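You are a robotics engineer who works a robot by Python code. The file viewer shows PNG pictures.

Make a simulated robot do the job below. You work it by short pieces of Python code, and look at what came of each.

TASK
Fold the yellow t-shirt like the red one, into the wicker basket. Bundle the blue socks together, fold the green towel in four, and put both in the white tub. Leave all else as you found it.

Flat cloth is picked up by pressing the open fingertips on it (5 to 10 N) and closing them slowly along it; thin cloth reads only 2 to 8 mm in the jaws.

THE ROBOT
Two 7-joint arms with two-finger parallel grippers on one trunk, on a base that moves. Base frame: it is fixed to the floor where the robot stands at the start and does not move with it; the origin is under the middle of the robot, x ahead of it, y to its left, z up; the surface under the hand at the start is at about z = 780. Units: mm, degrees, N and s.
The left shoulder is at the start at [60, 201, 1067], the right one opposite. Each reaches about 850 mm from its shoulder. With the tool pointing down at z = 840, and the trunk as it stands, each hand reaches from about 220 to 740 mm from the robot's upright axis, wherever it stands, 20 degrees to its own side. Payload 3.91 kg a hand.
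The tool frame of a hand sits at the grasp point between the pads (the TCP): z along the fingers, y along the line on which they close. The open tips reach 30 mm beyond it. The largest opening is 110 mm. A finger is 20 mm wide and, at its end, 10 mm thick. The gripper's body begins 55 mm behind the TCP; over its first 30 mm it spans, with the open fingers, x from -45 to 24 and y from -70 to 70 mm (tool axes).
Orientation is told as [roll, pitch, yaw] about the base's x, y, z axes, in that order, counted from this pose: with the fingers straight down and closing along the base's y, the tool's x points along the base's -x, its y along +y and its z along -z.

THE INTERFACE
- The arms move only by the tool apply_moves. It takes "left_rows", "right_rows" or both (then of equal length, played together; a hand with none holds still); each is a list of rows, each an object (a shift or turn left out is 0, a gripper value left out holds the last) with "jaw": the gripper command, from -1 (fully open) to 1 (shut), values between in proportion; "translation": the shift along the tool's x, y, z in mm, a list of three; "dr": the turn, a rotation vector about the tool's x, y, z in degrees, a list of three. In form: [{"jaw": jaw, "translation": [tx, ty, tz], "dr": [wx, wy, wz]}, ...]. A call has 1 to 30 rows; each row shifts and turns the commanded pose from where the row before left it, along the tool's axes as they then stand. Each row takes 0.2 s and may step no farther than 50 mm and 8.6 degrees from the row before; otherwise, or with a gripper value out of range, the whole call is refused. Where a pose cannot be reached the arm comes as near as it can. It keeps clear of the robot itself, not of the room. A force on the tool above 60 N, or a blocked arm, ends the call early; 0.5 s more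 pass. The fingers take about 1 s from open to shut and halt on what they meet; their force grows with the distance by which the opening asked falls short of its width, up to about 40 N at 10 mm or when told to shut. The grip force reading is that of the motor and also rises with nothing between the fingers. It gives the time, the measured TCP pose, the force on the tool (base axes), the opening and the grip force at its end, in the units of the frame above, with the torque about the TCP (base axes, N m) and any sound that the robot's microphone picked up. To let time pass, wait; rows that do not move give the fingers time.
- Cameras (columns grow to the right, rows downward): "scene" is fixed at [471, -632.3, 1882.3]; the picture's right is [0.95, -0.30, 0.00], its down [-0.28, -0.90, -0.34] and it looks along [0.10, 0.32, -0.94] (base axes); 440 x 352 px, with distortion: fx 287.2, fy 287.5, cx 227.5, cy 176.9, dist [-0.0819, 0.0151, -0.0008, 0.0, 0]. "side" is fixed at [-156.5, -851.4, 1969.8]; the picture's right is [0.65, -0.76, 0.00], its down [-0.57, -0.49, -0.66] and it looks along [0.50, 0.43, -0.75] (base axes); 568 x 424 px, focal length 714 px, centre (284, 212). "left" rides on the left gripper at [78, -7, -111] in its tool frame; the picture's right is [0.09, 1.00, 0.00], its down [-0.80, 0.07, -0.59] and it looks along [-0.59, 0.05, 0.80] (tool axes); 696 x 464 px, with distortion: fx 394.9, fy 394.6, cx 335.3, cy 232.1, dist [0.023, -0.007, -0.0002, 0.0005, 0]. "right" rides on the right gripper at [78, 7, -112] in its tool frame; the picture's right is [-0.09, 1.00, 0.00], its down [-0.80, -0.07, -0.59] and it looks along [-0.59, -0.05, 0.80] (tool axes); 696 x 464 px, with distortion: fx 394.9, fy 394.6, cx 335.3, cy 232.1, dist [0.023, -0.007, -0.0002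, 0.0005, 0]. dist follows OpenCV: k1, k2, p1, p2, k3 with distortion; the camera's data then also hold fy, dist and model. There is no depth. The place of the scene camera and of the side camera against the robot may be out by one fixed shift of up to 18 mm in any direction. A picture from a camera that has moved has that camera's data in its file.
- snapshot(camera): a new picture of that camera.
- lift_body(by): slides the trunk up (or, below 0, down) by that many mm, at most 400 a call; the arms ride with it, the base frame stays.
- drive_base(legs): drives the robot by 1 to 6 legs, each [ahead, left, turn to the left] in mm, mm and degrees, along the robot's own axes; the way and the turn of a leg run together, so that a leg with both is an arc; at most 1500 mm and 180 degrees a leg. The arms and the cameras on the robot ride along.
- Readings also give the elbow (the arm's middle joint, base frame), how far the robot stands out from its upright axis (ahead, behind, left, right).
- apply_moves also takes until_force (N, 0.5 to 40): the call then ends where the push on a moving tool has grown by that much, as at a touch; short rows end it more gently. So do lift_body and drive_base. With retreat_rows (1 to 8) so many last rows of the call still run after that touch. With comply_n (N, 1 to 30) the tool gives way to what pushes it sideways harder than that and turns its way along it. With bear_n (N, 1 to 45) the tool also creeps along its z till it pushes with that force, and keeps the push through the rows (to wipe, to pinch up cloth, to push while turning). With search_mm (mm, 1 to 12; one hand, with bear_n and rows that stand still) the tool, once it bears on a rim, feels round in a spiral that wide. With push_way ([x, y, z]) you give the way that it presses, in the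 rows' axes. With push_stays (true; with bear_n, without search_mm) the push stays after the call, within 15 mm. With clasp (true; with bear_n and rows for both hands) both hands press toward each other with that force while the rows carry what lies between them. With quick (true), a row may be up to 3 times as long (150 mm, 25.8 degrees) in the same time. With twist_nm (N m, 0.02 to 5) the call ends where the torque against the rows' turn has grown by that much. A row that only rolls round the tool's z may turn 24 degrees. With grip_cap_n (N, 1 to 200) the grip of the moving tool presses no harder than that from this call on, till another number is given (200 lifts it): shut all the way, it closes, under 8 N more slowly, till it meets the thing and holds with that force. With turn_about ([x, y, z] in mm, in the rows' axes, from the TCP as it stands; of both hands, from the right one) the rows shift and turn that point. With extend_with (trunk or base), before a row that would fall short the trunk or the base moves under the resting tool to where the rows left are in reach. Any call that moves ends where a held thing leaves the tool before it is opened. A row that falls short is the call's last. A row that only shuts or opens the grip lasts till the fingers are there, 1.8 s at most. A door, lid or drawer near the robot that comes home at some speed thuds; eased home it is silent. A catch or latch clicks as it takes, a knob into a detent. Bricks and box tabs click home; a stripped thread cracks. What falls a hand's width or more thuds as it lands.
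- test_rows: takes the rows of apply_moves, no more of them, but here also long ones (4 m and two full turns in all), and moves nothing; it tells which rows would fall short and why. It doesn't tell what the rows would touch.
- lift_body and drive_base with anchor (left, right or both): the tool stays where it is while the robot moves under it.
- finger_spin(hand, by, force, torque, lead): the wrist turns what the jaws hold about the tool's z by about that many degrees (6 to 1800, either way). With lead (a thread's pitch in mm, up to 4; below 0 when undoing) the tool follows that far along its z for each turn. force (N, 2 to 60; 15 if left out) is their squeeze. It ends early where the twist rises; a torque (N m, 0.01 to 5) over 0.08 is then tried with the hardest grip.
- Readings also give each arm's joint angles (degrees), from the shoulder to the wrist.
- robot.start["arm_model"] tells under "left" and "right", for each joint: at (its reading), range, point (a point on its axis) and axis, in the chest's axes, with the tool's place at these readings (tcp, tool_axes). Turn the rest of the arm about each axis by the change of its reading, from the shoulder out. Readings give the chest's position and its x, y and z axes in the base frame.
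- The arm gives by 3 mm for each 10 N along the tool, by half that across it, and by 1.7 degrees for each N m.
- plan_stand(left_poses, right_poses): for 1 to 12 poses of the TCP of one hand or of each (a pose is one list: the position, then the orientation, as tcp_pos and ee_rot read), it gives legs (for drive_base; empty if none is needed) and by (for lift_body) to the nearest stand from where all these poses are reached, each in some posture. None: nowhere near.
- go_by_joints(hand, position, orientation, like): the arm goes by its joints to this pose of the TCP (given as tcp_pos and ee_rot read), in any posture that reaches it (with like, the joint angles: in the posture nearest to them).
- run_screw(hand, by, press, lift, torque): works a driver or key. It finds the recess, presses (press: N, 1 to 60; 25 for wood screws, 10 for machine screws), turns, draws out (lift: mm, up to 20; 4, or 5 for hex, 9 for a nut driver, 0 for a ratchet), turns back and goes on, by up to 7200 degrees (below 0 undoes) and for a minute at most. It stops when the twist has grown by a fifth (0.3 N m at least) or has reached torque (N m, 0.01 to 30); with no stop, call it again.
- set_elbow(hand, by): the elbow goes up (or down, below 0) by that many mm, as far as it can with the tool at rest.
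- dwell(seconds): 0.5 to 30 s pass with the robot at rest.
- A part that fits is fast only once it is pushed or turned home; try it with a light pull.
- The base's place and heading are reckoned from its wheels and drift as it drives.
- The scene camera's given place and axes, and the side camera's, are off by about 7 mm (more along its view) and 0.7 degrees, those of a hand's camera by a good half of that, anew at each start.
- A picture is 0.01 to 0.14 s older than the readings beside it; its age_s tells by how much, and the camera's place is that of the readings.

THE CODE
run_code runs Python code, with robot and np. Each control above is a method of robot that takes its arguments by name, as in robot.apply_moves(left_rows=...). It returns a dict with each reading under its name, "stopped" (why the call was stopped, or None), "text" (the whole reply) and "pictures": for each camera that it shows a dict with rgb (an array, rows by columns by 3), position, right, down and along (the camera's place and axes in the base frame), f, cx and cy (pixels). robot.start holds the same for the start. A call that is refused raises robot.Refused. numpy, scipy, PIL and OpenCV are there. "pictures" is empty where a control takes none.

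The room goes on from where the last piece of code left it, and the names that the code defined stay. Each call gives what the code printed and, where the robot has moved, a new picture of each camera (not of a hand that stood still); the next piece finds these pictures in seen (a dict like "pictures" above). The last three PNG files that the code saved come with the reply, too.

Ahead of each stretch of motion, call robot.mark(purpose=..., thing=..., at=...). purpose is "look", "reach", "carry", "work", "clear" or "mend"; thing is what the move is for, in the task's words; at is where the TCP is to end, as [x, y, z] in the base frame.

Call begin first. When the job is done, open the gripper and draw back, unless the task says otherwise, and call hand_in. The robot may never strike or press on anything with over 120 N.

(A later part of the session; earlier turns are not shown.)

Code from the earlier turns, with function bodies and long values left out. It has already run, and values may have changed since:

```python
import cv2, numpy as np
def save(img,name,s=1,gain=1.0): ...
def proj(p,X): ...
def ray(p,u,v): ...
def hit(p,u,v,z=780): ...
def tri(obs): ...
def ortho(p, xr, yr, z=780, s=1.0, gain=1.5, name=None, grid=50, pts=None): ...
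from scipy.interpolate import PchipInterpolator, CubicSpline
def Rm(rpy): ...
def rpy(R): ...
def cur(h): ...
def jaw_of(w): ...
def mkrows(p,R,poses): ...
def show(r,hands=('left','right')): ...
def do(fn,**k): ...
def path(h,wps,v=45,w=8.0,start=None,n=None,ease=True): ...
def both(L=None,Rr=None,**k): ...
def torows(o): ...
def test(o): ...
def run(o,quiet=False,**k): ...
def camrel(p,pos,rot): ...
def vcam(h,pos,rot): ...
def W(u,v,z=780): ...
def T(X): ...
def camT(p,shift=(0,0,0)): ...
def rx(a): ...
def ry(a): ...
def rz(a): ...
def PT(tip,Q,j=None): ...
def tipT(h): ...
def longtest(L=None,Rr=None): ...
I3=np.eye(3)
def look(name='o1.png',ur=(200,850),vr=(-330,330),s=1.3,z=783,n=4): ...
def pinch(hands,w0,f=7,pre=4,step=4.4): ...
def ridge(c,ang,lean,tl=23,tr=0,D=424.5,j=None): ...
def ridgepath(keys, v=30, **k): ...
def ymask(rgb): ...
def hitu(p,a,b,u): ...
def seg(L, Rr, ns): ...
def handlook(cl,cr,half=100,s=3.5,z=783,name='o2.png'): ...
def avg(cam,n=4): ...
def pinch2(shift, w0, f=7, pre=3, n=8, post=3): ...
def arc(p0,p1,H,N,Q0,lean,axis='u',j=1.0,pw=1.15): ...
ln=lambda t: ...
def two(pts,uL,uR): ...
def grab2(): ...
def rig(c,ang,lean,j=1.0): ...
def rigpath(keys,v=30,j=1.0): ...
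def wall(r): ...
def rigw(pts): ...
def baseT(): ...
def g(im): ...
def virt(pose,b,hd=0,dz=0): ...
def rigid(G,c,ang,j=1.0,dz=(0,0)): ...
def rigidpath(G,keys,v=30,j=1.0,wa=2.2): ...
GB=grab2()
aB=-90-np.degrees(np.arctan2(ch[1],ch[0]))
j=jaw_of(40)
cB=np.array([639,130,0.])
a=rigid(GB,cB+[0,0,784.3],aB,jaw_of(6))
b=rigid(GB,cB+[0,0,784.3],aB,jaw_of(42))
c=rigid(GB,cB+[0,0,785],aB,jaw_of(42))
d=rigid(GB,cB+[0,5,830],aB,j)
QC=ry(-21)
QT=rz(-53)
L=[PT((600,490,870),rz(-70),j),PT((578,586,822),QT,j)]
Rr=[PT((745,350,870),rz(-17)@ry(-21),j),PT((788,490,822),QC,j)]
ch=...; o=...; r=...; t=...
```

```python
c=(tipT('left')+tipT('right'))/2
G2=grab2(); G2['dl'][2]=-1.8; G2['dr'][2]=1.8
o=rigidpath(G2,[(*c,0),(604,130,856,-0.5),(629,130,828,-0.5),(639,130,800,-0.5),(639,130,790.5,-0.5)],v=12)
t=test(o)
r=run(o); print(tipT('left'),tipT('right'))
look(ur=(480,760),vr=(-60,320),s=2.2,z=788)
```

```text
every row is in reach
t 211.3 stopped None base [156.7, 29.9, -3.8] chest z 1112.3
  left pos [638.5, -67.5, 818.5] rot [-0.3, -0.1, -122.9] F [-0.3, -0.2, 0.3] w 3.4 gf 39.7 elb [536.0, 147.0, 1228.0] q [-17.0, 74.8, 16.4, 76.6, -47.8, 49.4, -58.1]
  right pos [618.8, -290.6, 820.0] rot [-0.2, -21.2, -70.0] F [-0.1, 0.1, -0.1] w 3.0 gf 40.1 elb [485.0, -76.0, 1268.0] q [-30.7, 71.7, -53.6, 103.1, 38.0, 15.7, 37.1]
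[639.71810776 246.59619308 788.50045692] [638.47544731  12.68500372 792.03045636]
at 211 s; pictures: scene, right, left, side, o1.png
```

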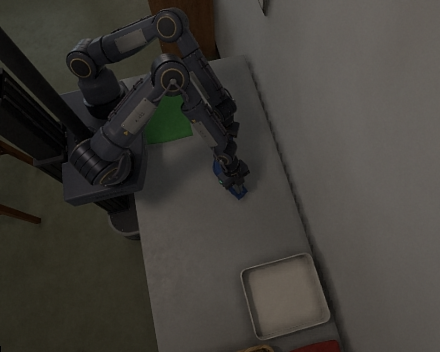

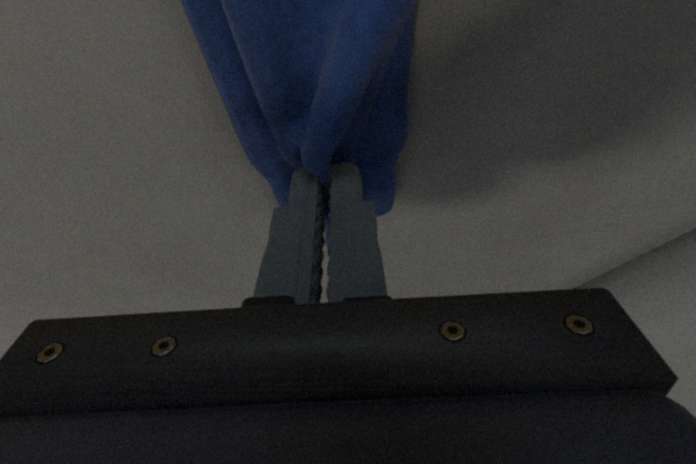

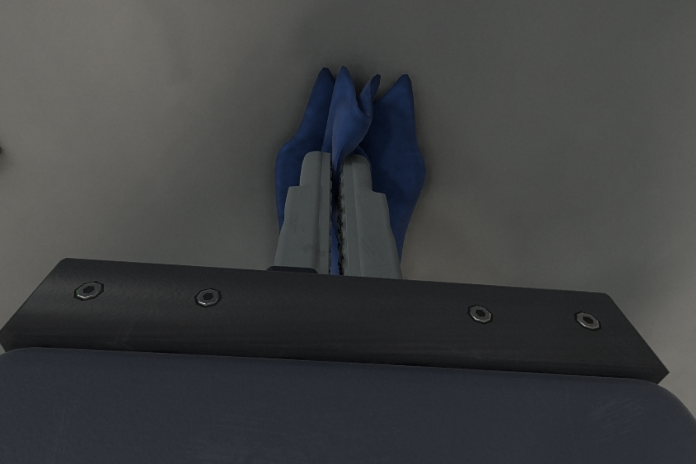

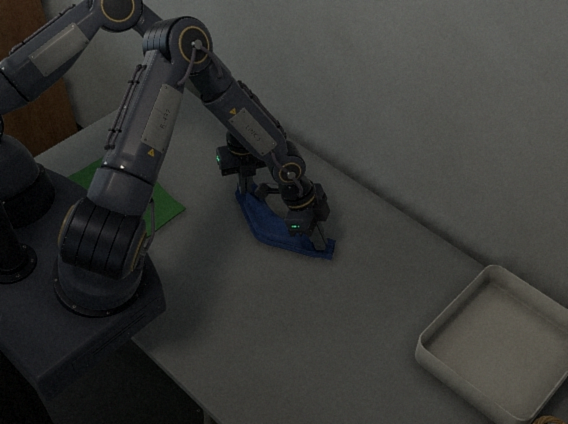

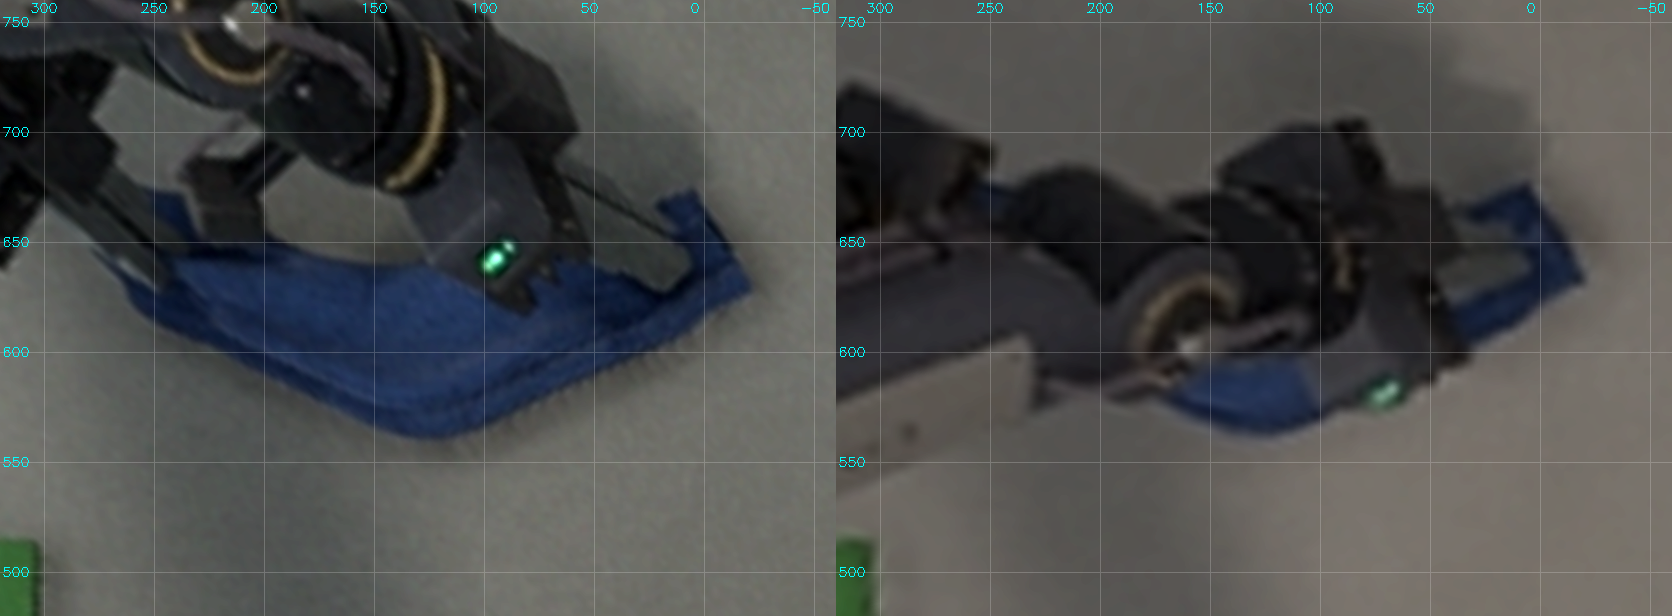

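```python
cB=np.array([639,130,0.])
a=rigid(G2,cB+[0,0,787.5],-0.5,jaw_of(6)); b=rigid(G2,cB+[0,0,787.5],-0.5,jaw_of(42)); c=rigid(G2,cB+[0,0,788.5],-0.5,jaw_of(42)); d=rigid(G2,cB+[0,0,830],-0.5,jaw_of(40))
o=seg([a[0],b[0],c[0],d[0]],[a[1],b[1],c[1],d[1]],[1,4,1,2])
robot.mark(purpose='clear',thing='blue socks',at=d[1][0].round().tolist())
r=run(o)
j=jaw_of(40)
QTs=rz(-26)@rx(-5)
L=[PT((650,262,845),rz(-60),j),PT((652,249,822),QTs,j)]
Rr=[PT((650,-110,870),rz(-15)@ry(-8),j),PT((650,-170,880),rz(22),j)]
o=seg(L,Rr,[8,5]); t=test(o)
robot.mark(purpose='reach',thing='toes of the blue socks',at=PT((652,249,786),QTs)[0].round().tolist())
if 'every row' in t['text']:
    r=run(o); handlook((640,230),None,half=90,s=4.5,z=790); print(tipT('left'),tipT('right'))
    look(ur=(480,760),vr=(-60,320),s=2.2,z=790)
```

```text
t 219.3 stopped None base [156.7, 29.9, -3.8] chest z 1112.2
  left pos [637.1, -66.8, 858.7] rot [0.0, 0.0, -122.9] F [-0.2, -0.3, -0.2] w 39.1 gf 0.0 elb [527.0, 157.0, 1255.0] q [-17.6, 69.8, 17.8, 78.8, -46.0, 52.4, -58.5]
  right pos [619.6, -289.9, 859.3] rot [-0.1, -21.2, -70.5] F [-0.3, -0.4, -0.6] w 39.1 gf 0.1 elb [466.0, -66.0, 1293.0] q [-35.1, 68.1, -58.2, 104.7, 36.1, 20.5, 38.2]
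every row is in reach
t 222.7 stopped None base [156.7, 29.9, -3.8] chest z 1112.6
  left pos [651.9, -64.1, 851.5] rot [-4.8, 0.1, -30.1] F [0.1, -0.1, 0.0] w 39.1 gf 0.1 elb [512.9, 130.0, 1268.0] q [-23.5, 69.3, 3.0, 75.9, -22.9, 45.9, 16.5]
  right pos [623.3, -484.1, 910.2] rot [0.2, 0.0, 18.3] F [0.1, -0.6, -0.3] w 39.1 gf 0.0 elb [425.0, -335.0, 1310.0] q [16.4, 46.0, -24.9, 73.7, 1.2, 51.9, -55.4]
[651.87398508 248.57636164 821.60525975] [ 650.83018015 -170.07020616  880.20018277]
at 223 s; pictures: scene, right, left, side, o2.png, o1.png
```

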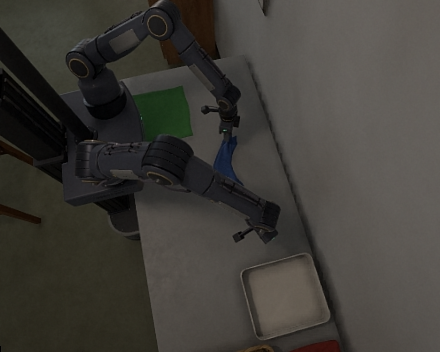

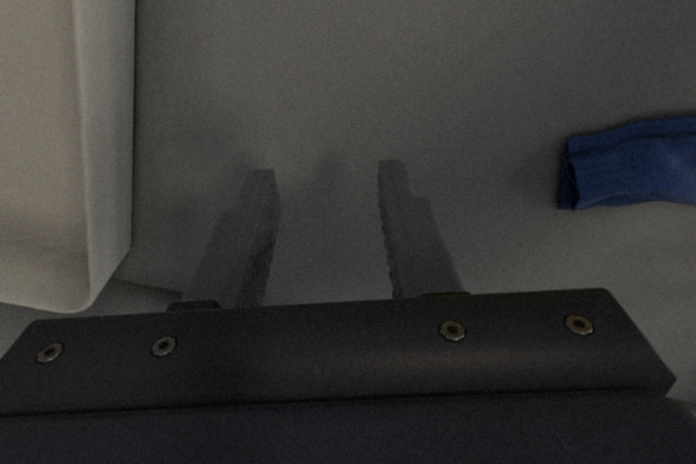

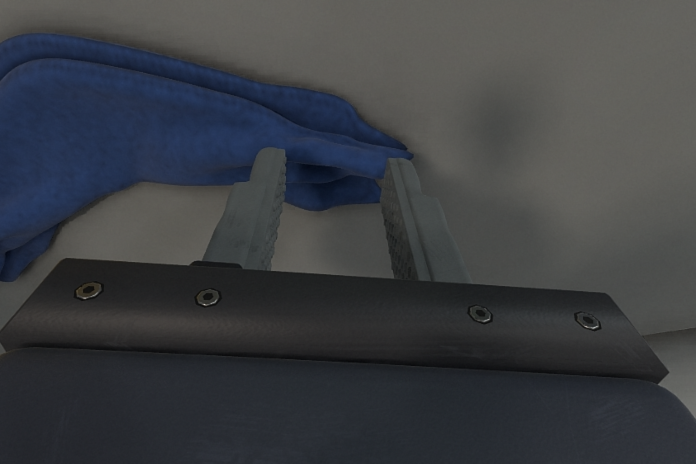

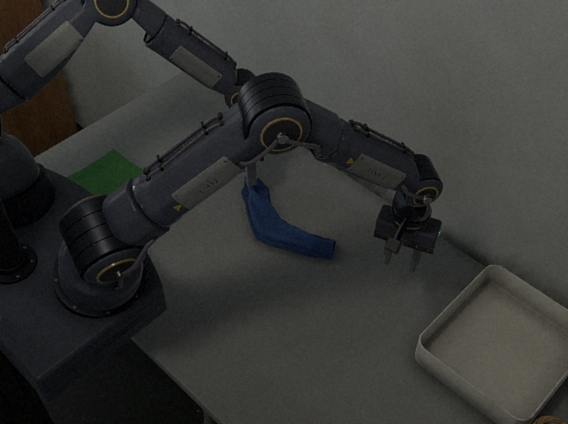

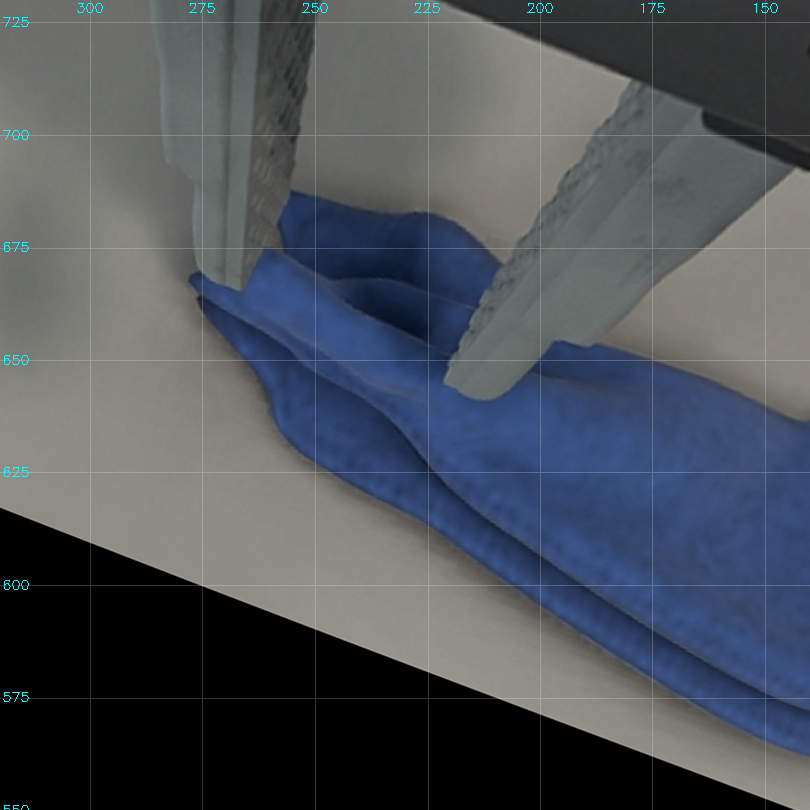

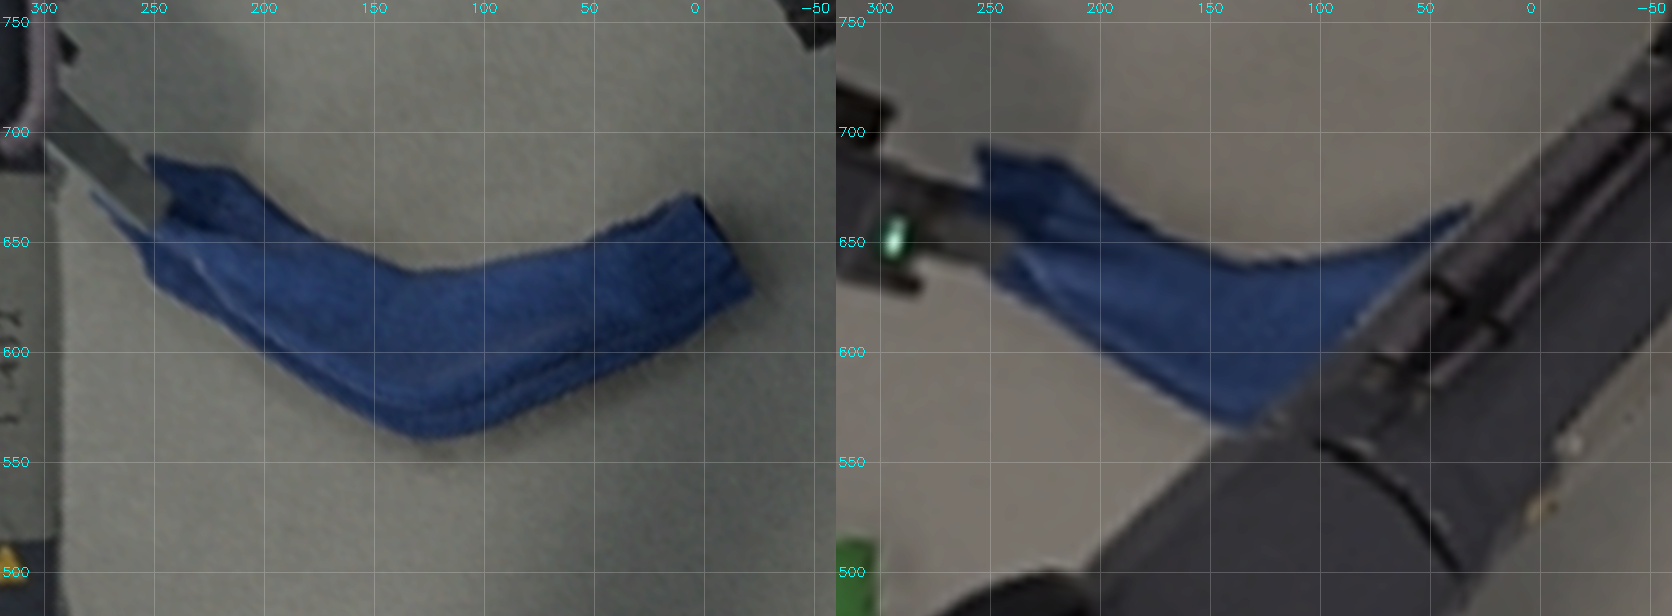

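```python
QTs=rz(-30)@rx(-3)
o=seg([PT((656,242,800),QTs,j),PT((656,242,788),QTs,j)],None,[2,3])
r=run(o)
r=pinch2({'left':(-2.5,-4,0)},39,f=7,pre=2,n=9)
look(ur=(480,760),vr=(-60,320),s=2.2,z=790)
```

```text
t 223.9 stopped None base [156.7, 29.9, -3.8] chest z 1112.6
  left pos [655.2, -71.9, 818.2] rot [-3.4, 0.1, -33.3] F [0.0, -0.3, 0.7] w 39.1 gf 0.2 elb [520.0, 114.0, 1242.0] q [-23.9, 74.6, 2.3, 72.2, -24.5, 44.8, 14.8]
t 228.5 stopped None base [156.7, 29.9, -3.8] chest z 1112.6
  left pos [653.8, -75.4, 815.5] rot [-3.4, 0.0, -33.1] F [0.6, 1.0, 7.0] w 6.8 gf 23.3 elb [520.0, 110.0, 1240.0] q [-24.3, 75.2, 2.1, 71.9, -24.4, 44.5, 15.3]
[array([654.8, 238.1, 785.6])]
at 229 s; pictures: scene, left, side, o1.png
```

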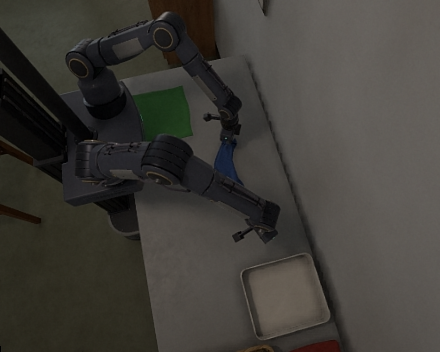

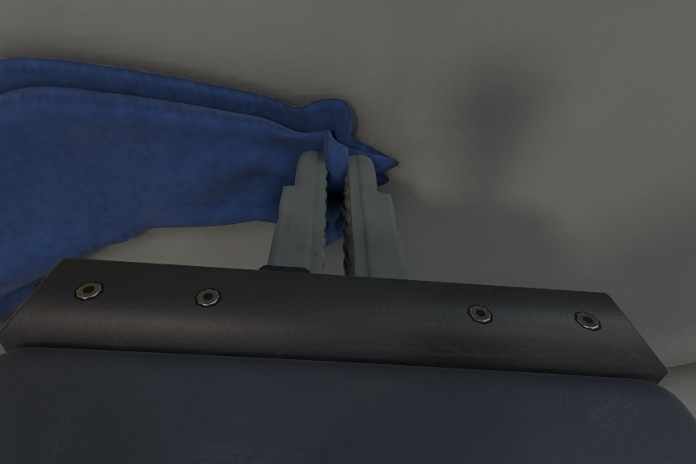

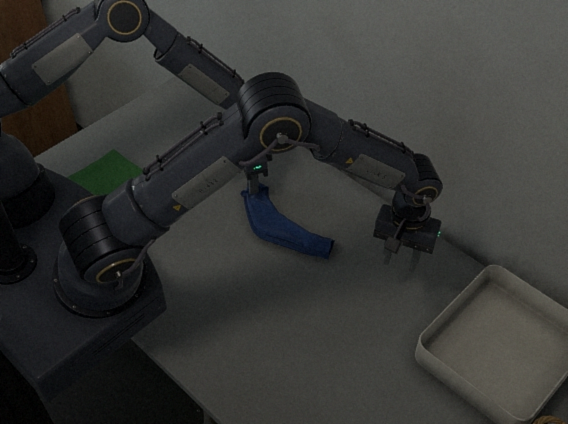

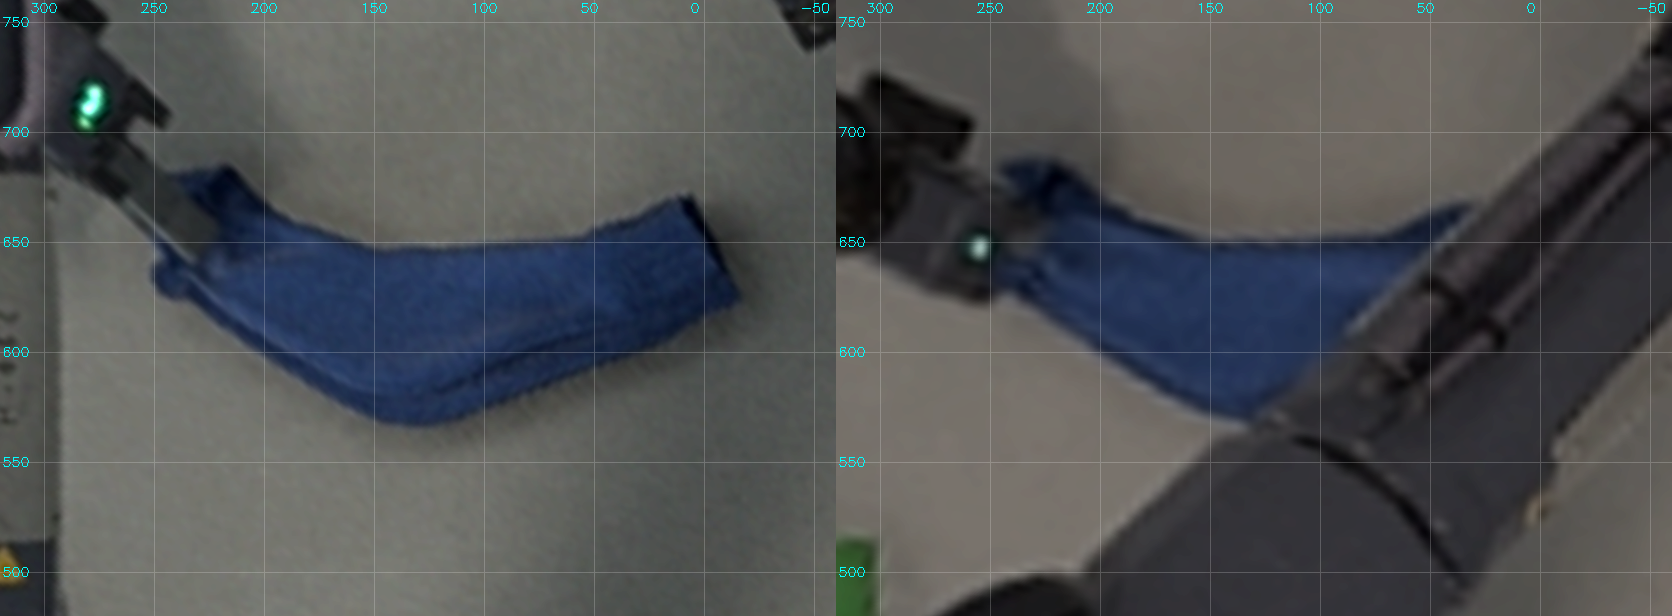

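```python
ln=lambda t: rz(-30+15*t)@rx(-3+33*t)
o={'left':arc((654.8,238,785.6),(617,124,808),45,12,I3,ln)}
t=test(o)
robot.mark(purpose='work',thing='blue socks',at=o['left'][-1][0].round().tolist())
if 'every row' in t['text']:
    r=run(o); print(tipT('left')); look(ur=(480,760),vr=(-60,320),s=2.2,z=795)
```

```text
every row is in reach
t 231.4 stopped None base [156.7, 29.9, -3.8] chest z 1112.6
  left pos [601.2, -203.2, 831.1] rot [30.1, 0.0, -18.8] F [-0.1, -0.1, 0.2] w 6.1 gf 19.3 elb [413.0, -56.0, 1133.0] q [-52.1, 102.6, -10.6, 26.5, -24.8, 87.0, 44.3]
[615.11971227 123.30965279 805.14545738]
at 231 s; pictures: scene, left, side, o1.png
```

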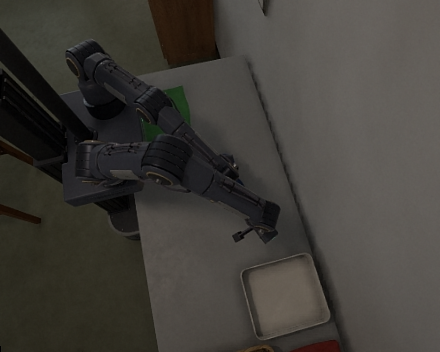

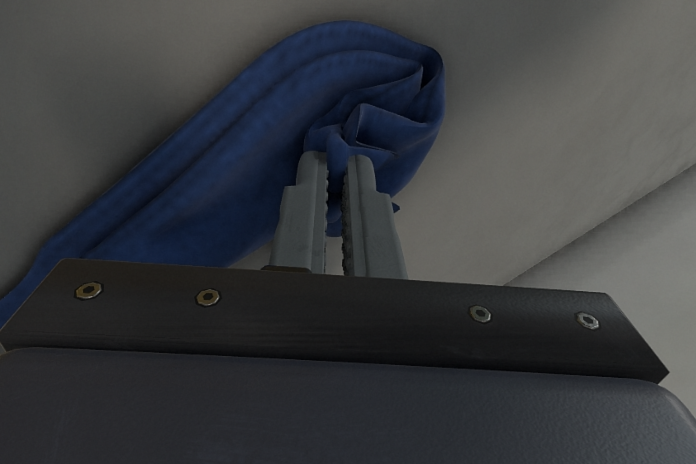

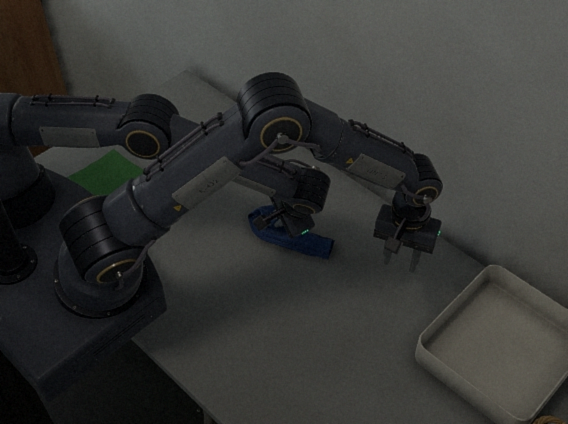

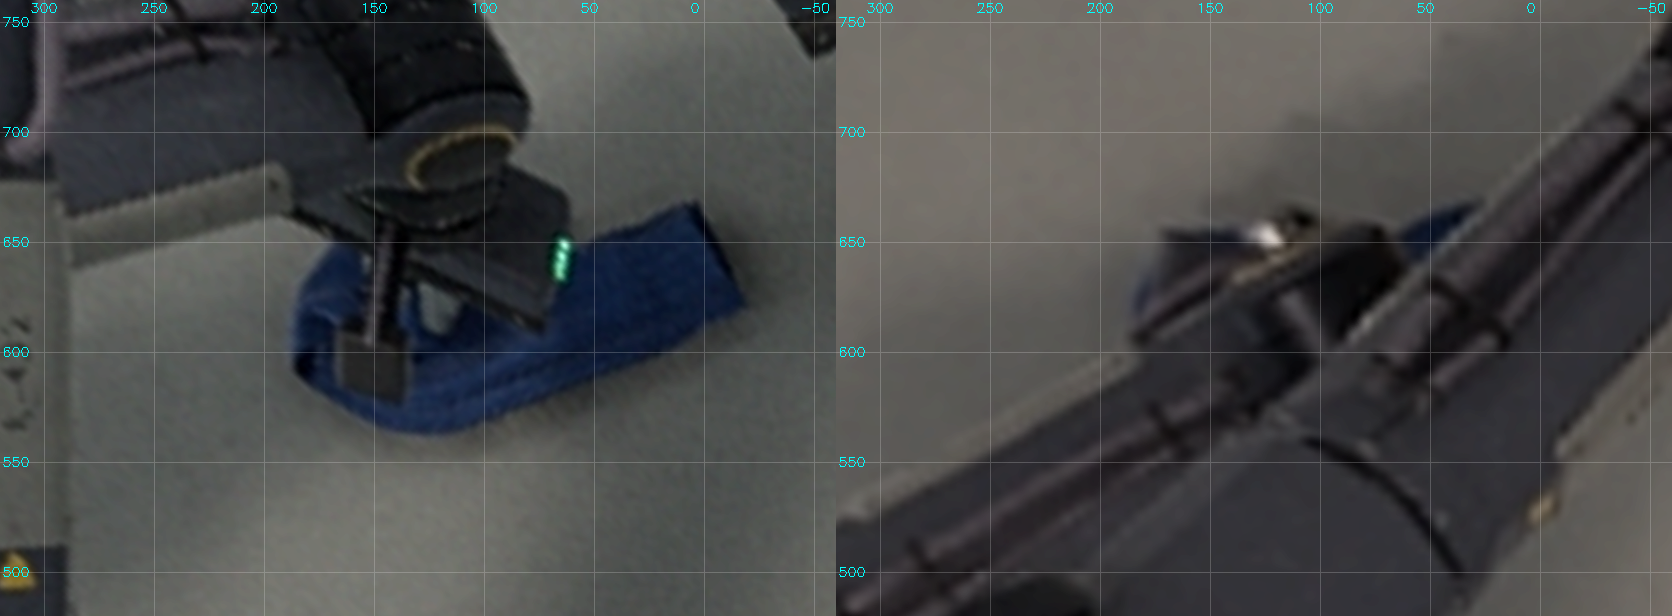

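```python
Z=rz(-15)
L=[PT((613,116,807),Z@rx(24),jaw_of(22)),PT((608,94,806),Z@rx(10),jaw_of(24)),PT((612,100,850),Z@rx(3),jaw_of(30))]
o=seg(L,None,[4,3,3]); t=test(o)
robot.mark(purpose='clear',thing='blue socks',at=L[-1][0].round().tolist())
r=run(o)
j=jaw_of(42); QCs=rz(20)@rx(3)
L=[PT((600,300,875),rz(-8),j),PT((570,430,880),rz(0),j)]
Rr=[PT((645,-50,850),rz(20),j),PT((640,10,822),QCs,j)]
o=seg(L,Rr,[6,5]); t=test(o)
robot.mark(purpose='reach',thing='cuffs of the blue socks',at=PT((640,10,786),QCs)[0].round().tolist())
if 'every row' in t['text']:
    r=run(o); handlook(None,(630,60),half=130,s=3.5,z=790); print(tipT('left'),tipT('right'))
    look(ur=(480,760),vr=(-60,320),s=2.2,z=795)
```

```text
every row is in reach
t 234.0 stopped None base [156.7, 29.9, -3.8] chest z 1112.6
  left pos [600.8, -212.9, 879.6] rot [3.2, -0.1, -18.6] F [-0.2, -0.5, -0.7] w 31.2 gf 0.0 elb [450.0, 7.0, 1242.0] q [-45.2, 81.3, -1.4, 54.0, -17.7, 61.8, 40.6]
every row is in reach
t 237.6 stopped None base [156.7, 29.9, -3.8] chest z 1112.4
  left pos [581.0, 120.2, 910.1] rot [0.0, 0.0, -3.7] F [-0.1, -0.1, -0.2] w 42.2 gf 0.1 elb [440.0, 222.0, 1377.0] q [-21.3, 42.0, -11.1, 111.8, -22.6, 33.3, 32.6]
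  right pos [622.5, -305.8, 851.3] rot [2.8, -0.1, 16.9] F [0.1, -0.3, -0.5] w 42.2 gf 0.0 elb [456.0, -265.0, 1317.0] q [-0.3, 50.2, -23.8, 93.2, 1.7, 35.3, -36.9]
[570.70839769 430.28414426 880.1       ] [638.41102721   9.12156605 821.33586152]
at 238 s; pictures: scene, right, left, side, o2.png, o1.png
```

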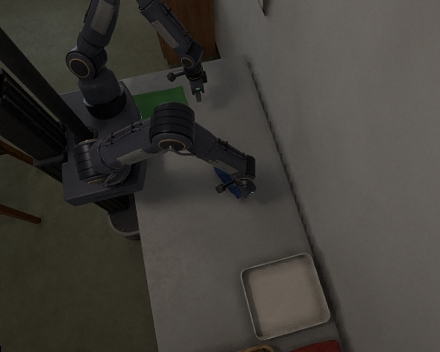

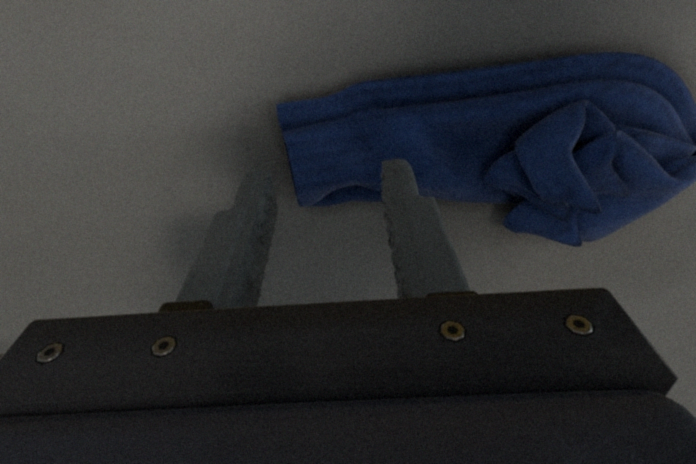

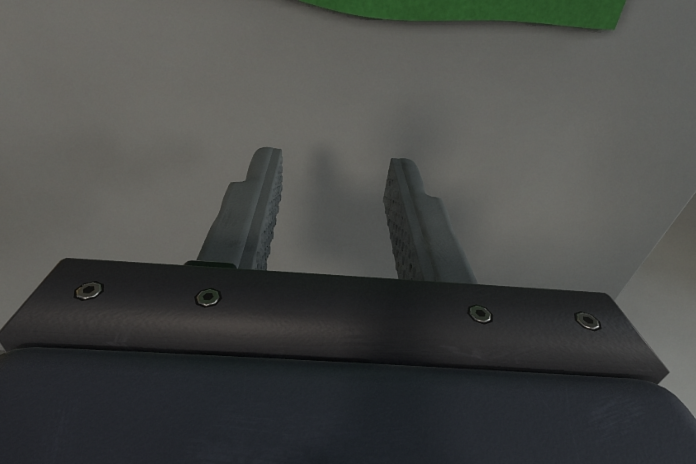

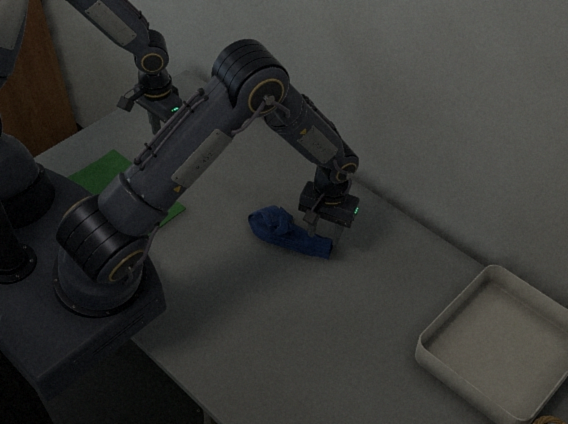

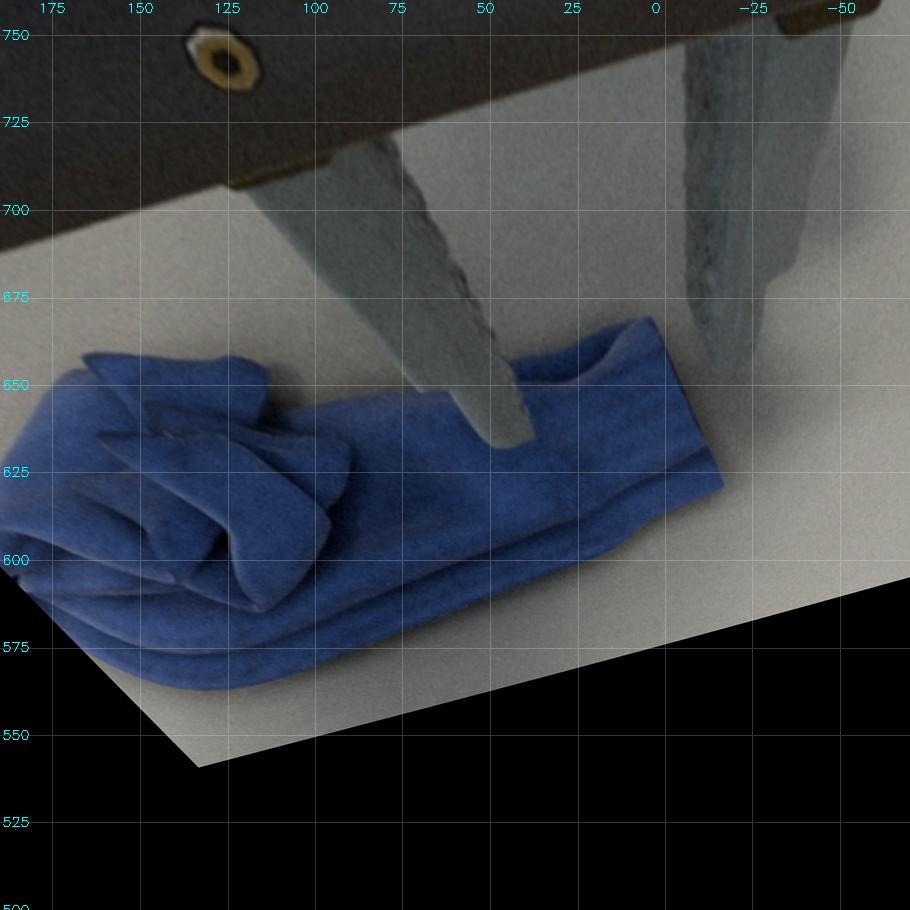

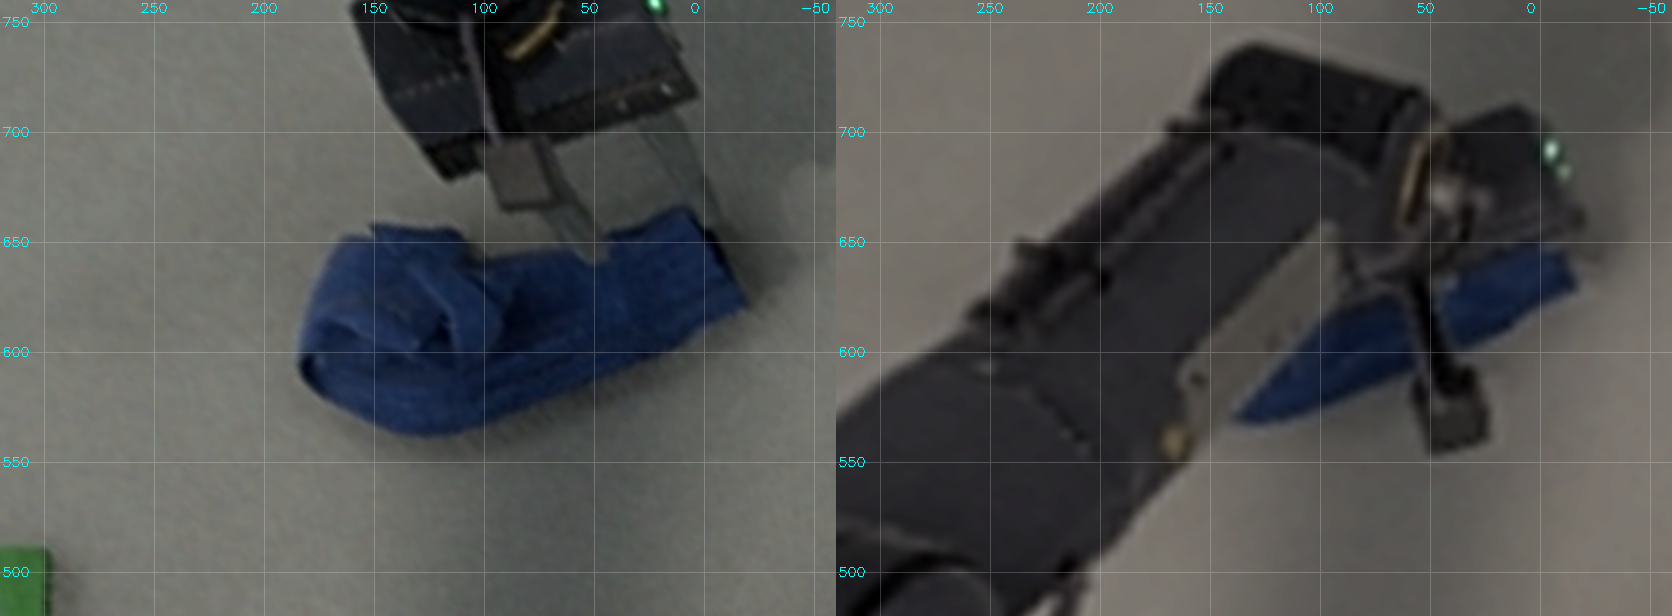

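```python
j=jaw_of(36)
o=seg(None,[PT((640,10,800),QCs,j),PT((640,10,787),QCs,j)],[2,3])
r=run(o)
r=pinch2({'right':(-2,6,0)},36,f=7,pre=2,n=9)
look(ur=(480,760),vr=(-60,320),s=2.2,z=795)
```

```text
t 238.9 stopped None base [156.7, 29.9, -3.8] chest z 1112.4
  right pos [624.0, -304.9, 817.3] rot [3.1, 0.4, 16.4] F [0.3, -0.9, -0.2] w 36.1 gf 0.2 elb [473.0, -269.0, 1291.0] q [2.0, 55.0, -22.6, 91.1, 2.4, 32.8, -36.9]
t 248.3 stopped None base [156.7, 29.9, -3.8] chest z 1112.4
  right pos [623.7, -298.7, 814.8] rot [2.9, 0.1, 16.2] F [0.0, -1.7, 6.7] w 6.1 gf 26.9 elb [475.0, -265.0, 1291.0] q [1.4, 55.4, -22.5, 91.7, 2.5, 31.8, -36.1]
[array([639.1,  16.3, 784.8])]
at 248 s; pictures: scene, right, side, o1.png
```

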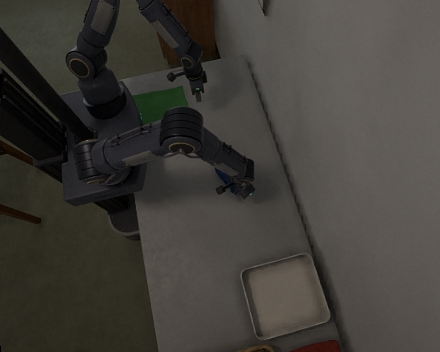

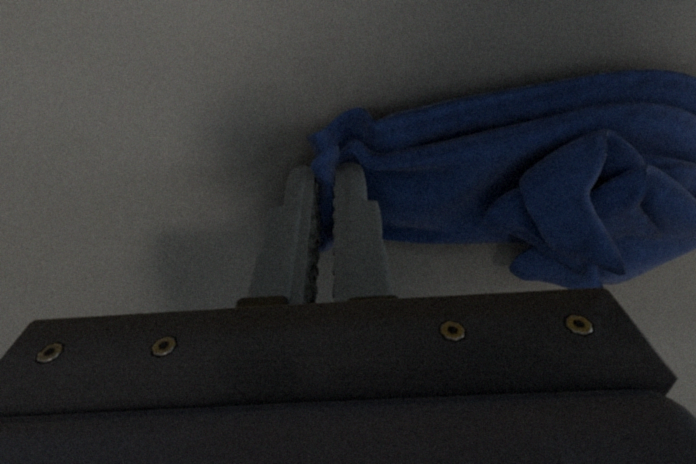

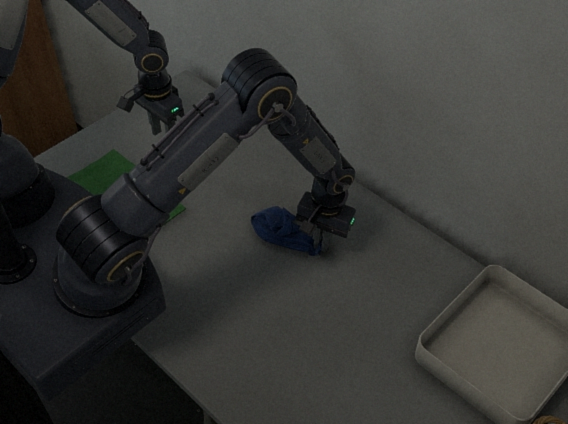

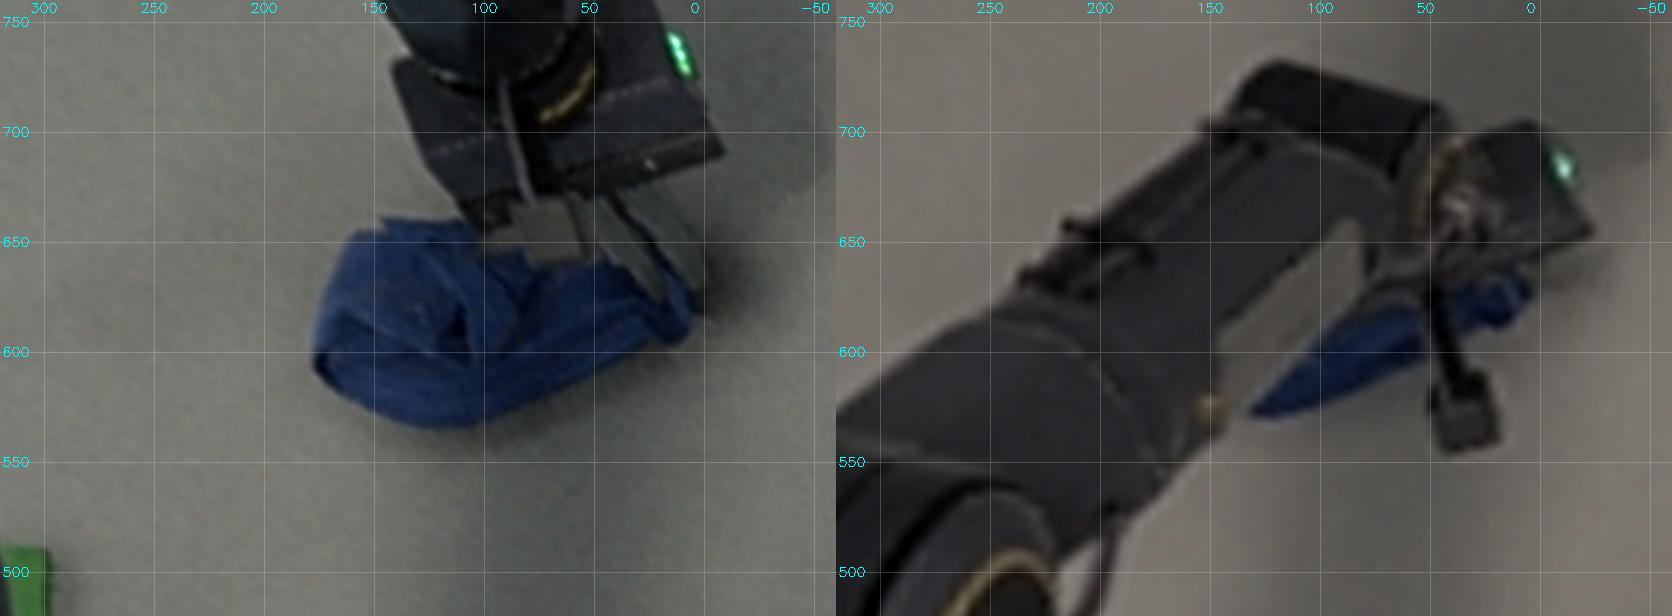

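```python
ln=lambda t: rz(20-20*t)@rx(3-35*t)
o={'right':arc((639,16.3,785),(620,138,823),50,13,I3,ln)}
t=test(o)
robot.mark(purpose='work',thing='blue socks',at=o['right'][-1][0].round().tolist())
if 'every row' in t['text']:
    r=run(o); print(tipT('right')); look(ur=(520,720),vr=(20,260),s=3.4,z=800)
```

```text
every row is in reach
t 251.5 stopped None base [156.7, 29.9, -3.8] chest z 1112.4
  right pos [611.9, -157.4, 845.3] rot [-31.9, 0.1, -3.4] F [-0.1, -0.4, -0.1] w 5.7 gf 25.0 elb [430.0, 27.0, 1259.0] q [-49.9, 79.3, -49.8, 94.2, 4.3, 40.6, 20.0]
[618.98895788 139.31894288 819.83088816]
at 251 s; pictures: scene, right, side, o1.png
```

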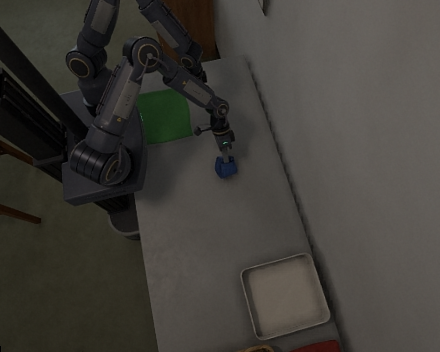

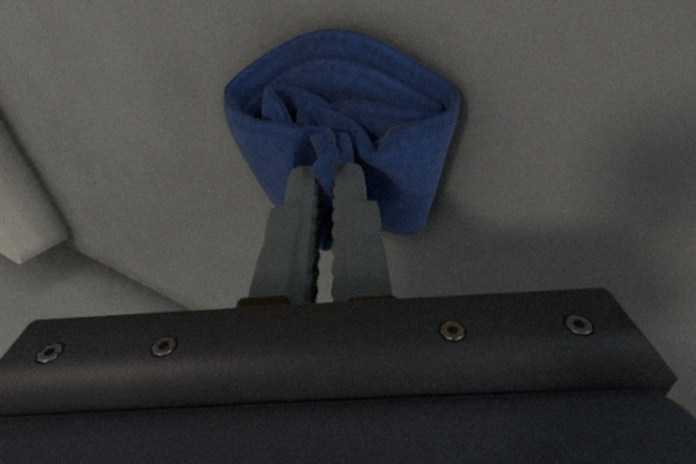

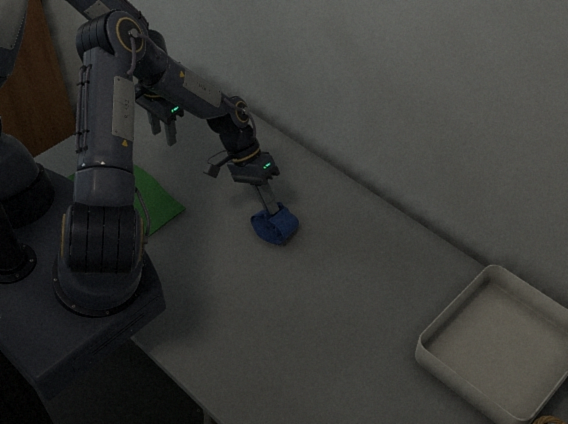

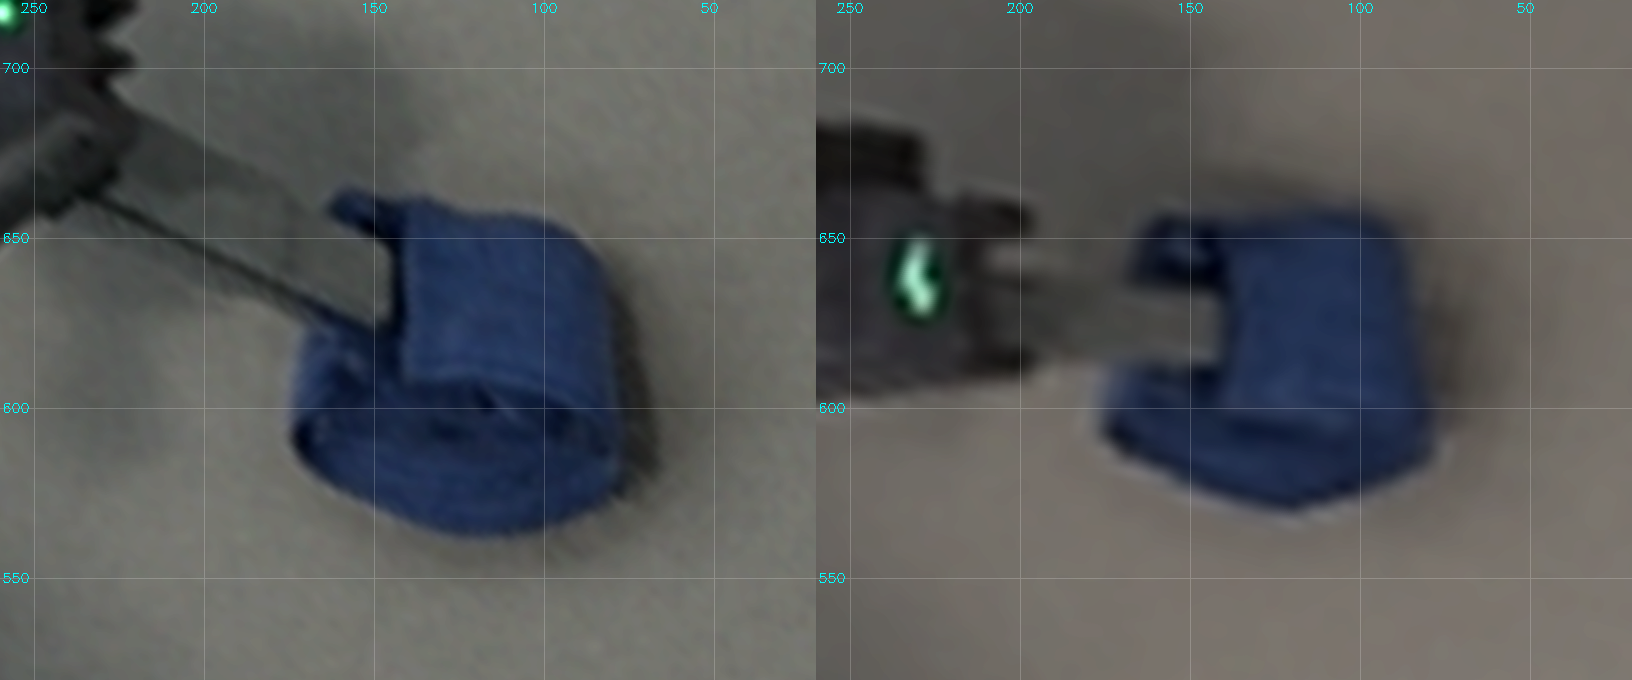

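```python
Rr=[PT((619,147,820),rx(-25),jaw_of(22)),PT((619,168,817),rx(-14),jaw_of(24)),PT((615,182,830),rx(-8),jaw_of(28)),PT((590,200,885),rx(0),jaw_of(36))]
o=seg(None,Rr,[4,3,2,3]); t=test(o)
robot.mark(purpose='clear',thing='blue socks',at=Rr[-1][0].round().tolist())
r=run(o); look(ur=(520,720),vr=(20,260),s=3.4,z=800)
```

```text
every row is in reach
t 255.1 stopped None base [156.7, 29.9, -3.8] chest z 1112.5
  right pos [585.5, -110.6, 915.2] rot [-0.2, 0.0, -3.5] F [0.1, -0.7, -0.6] w 36.5 gf 0.0 elb [403.0, -109.0, 1376.0] q [-40.0, 49.4, -35.8, 107.0, 11.7, 35.2, 3.4]
at 255 s; pictures: scene, right, side, o1.png
```

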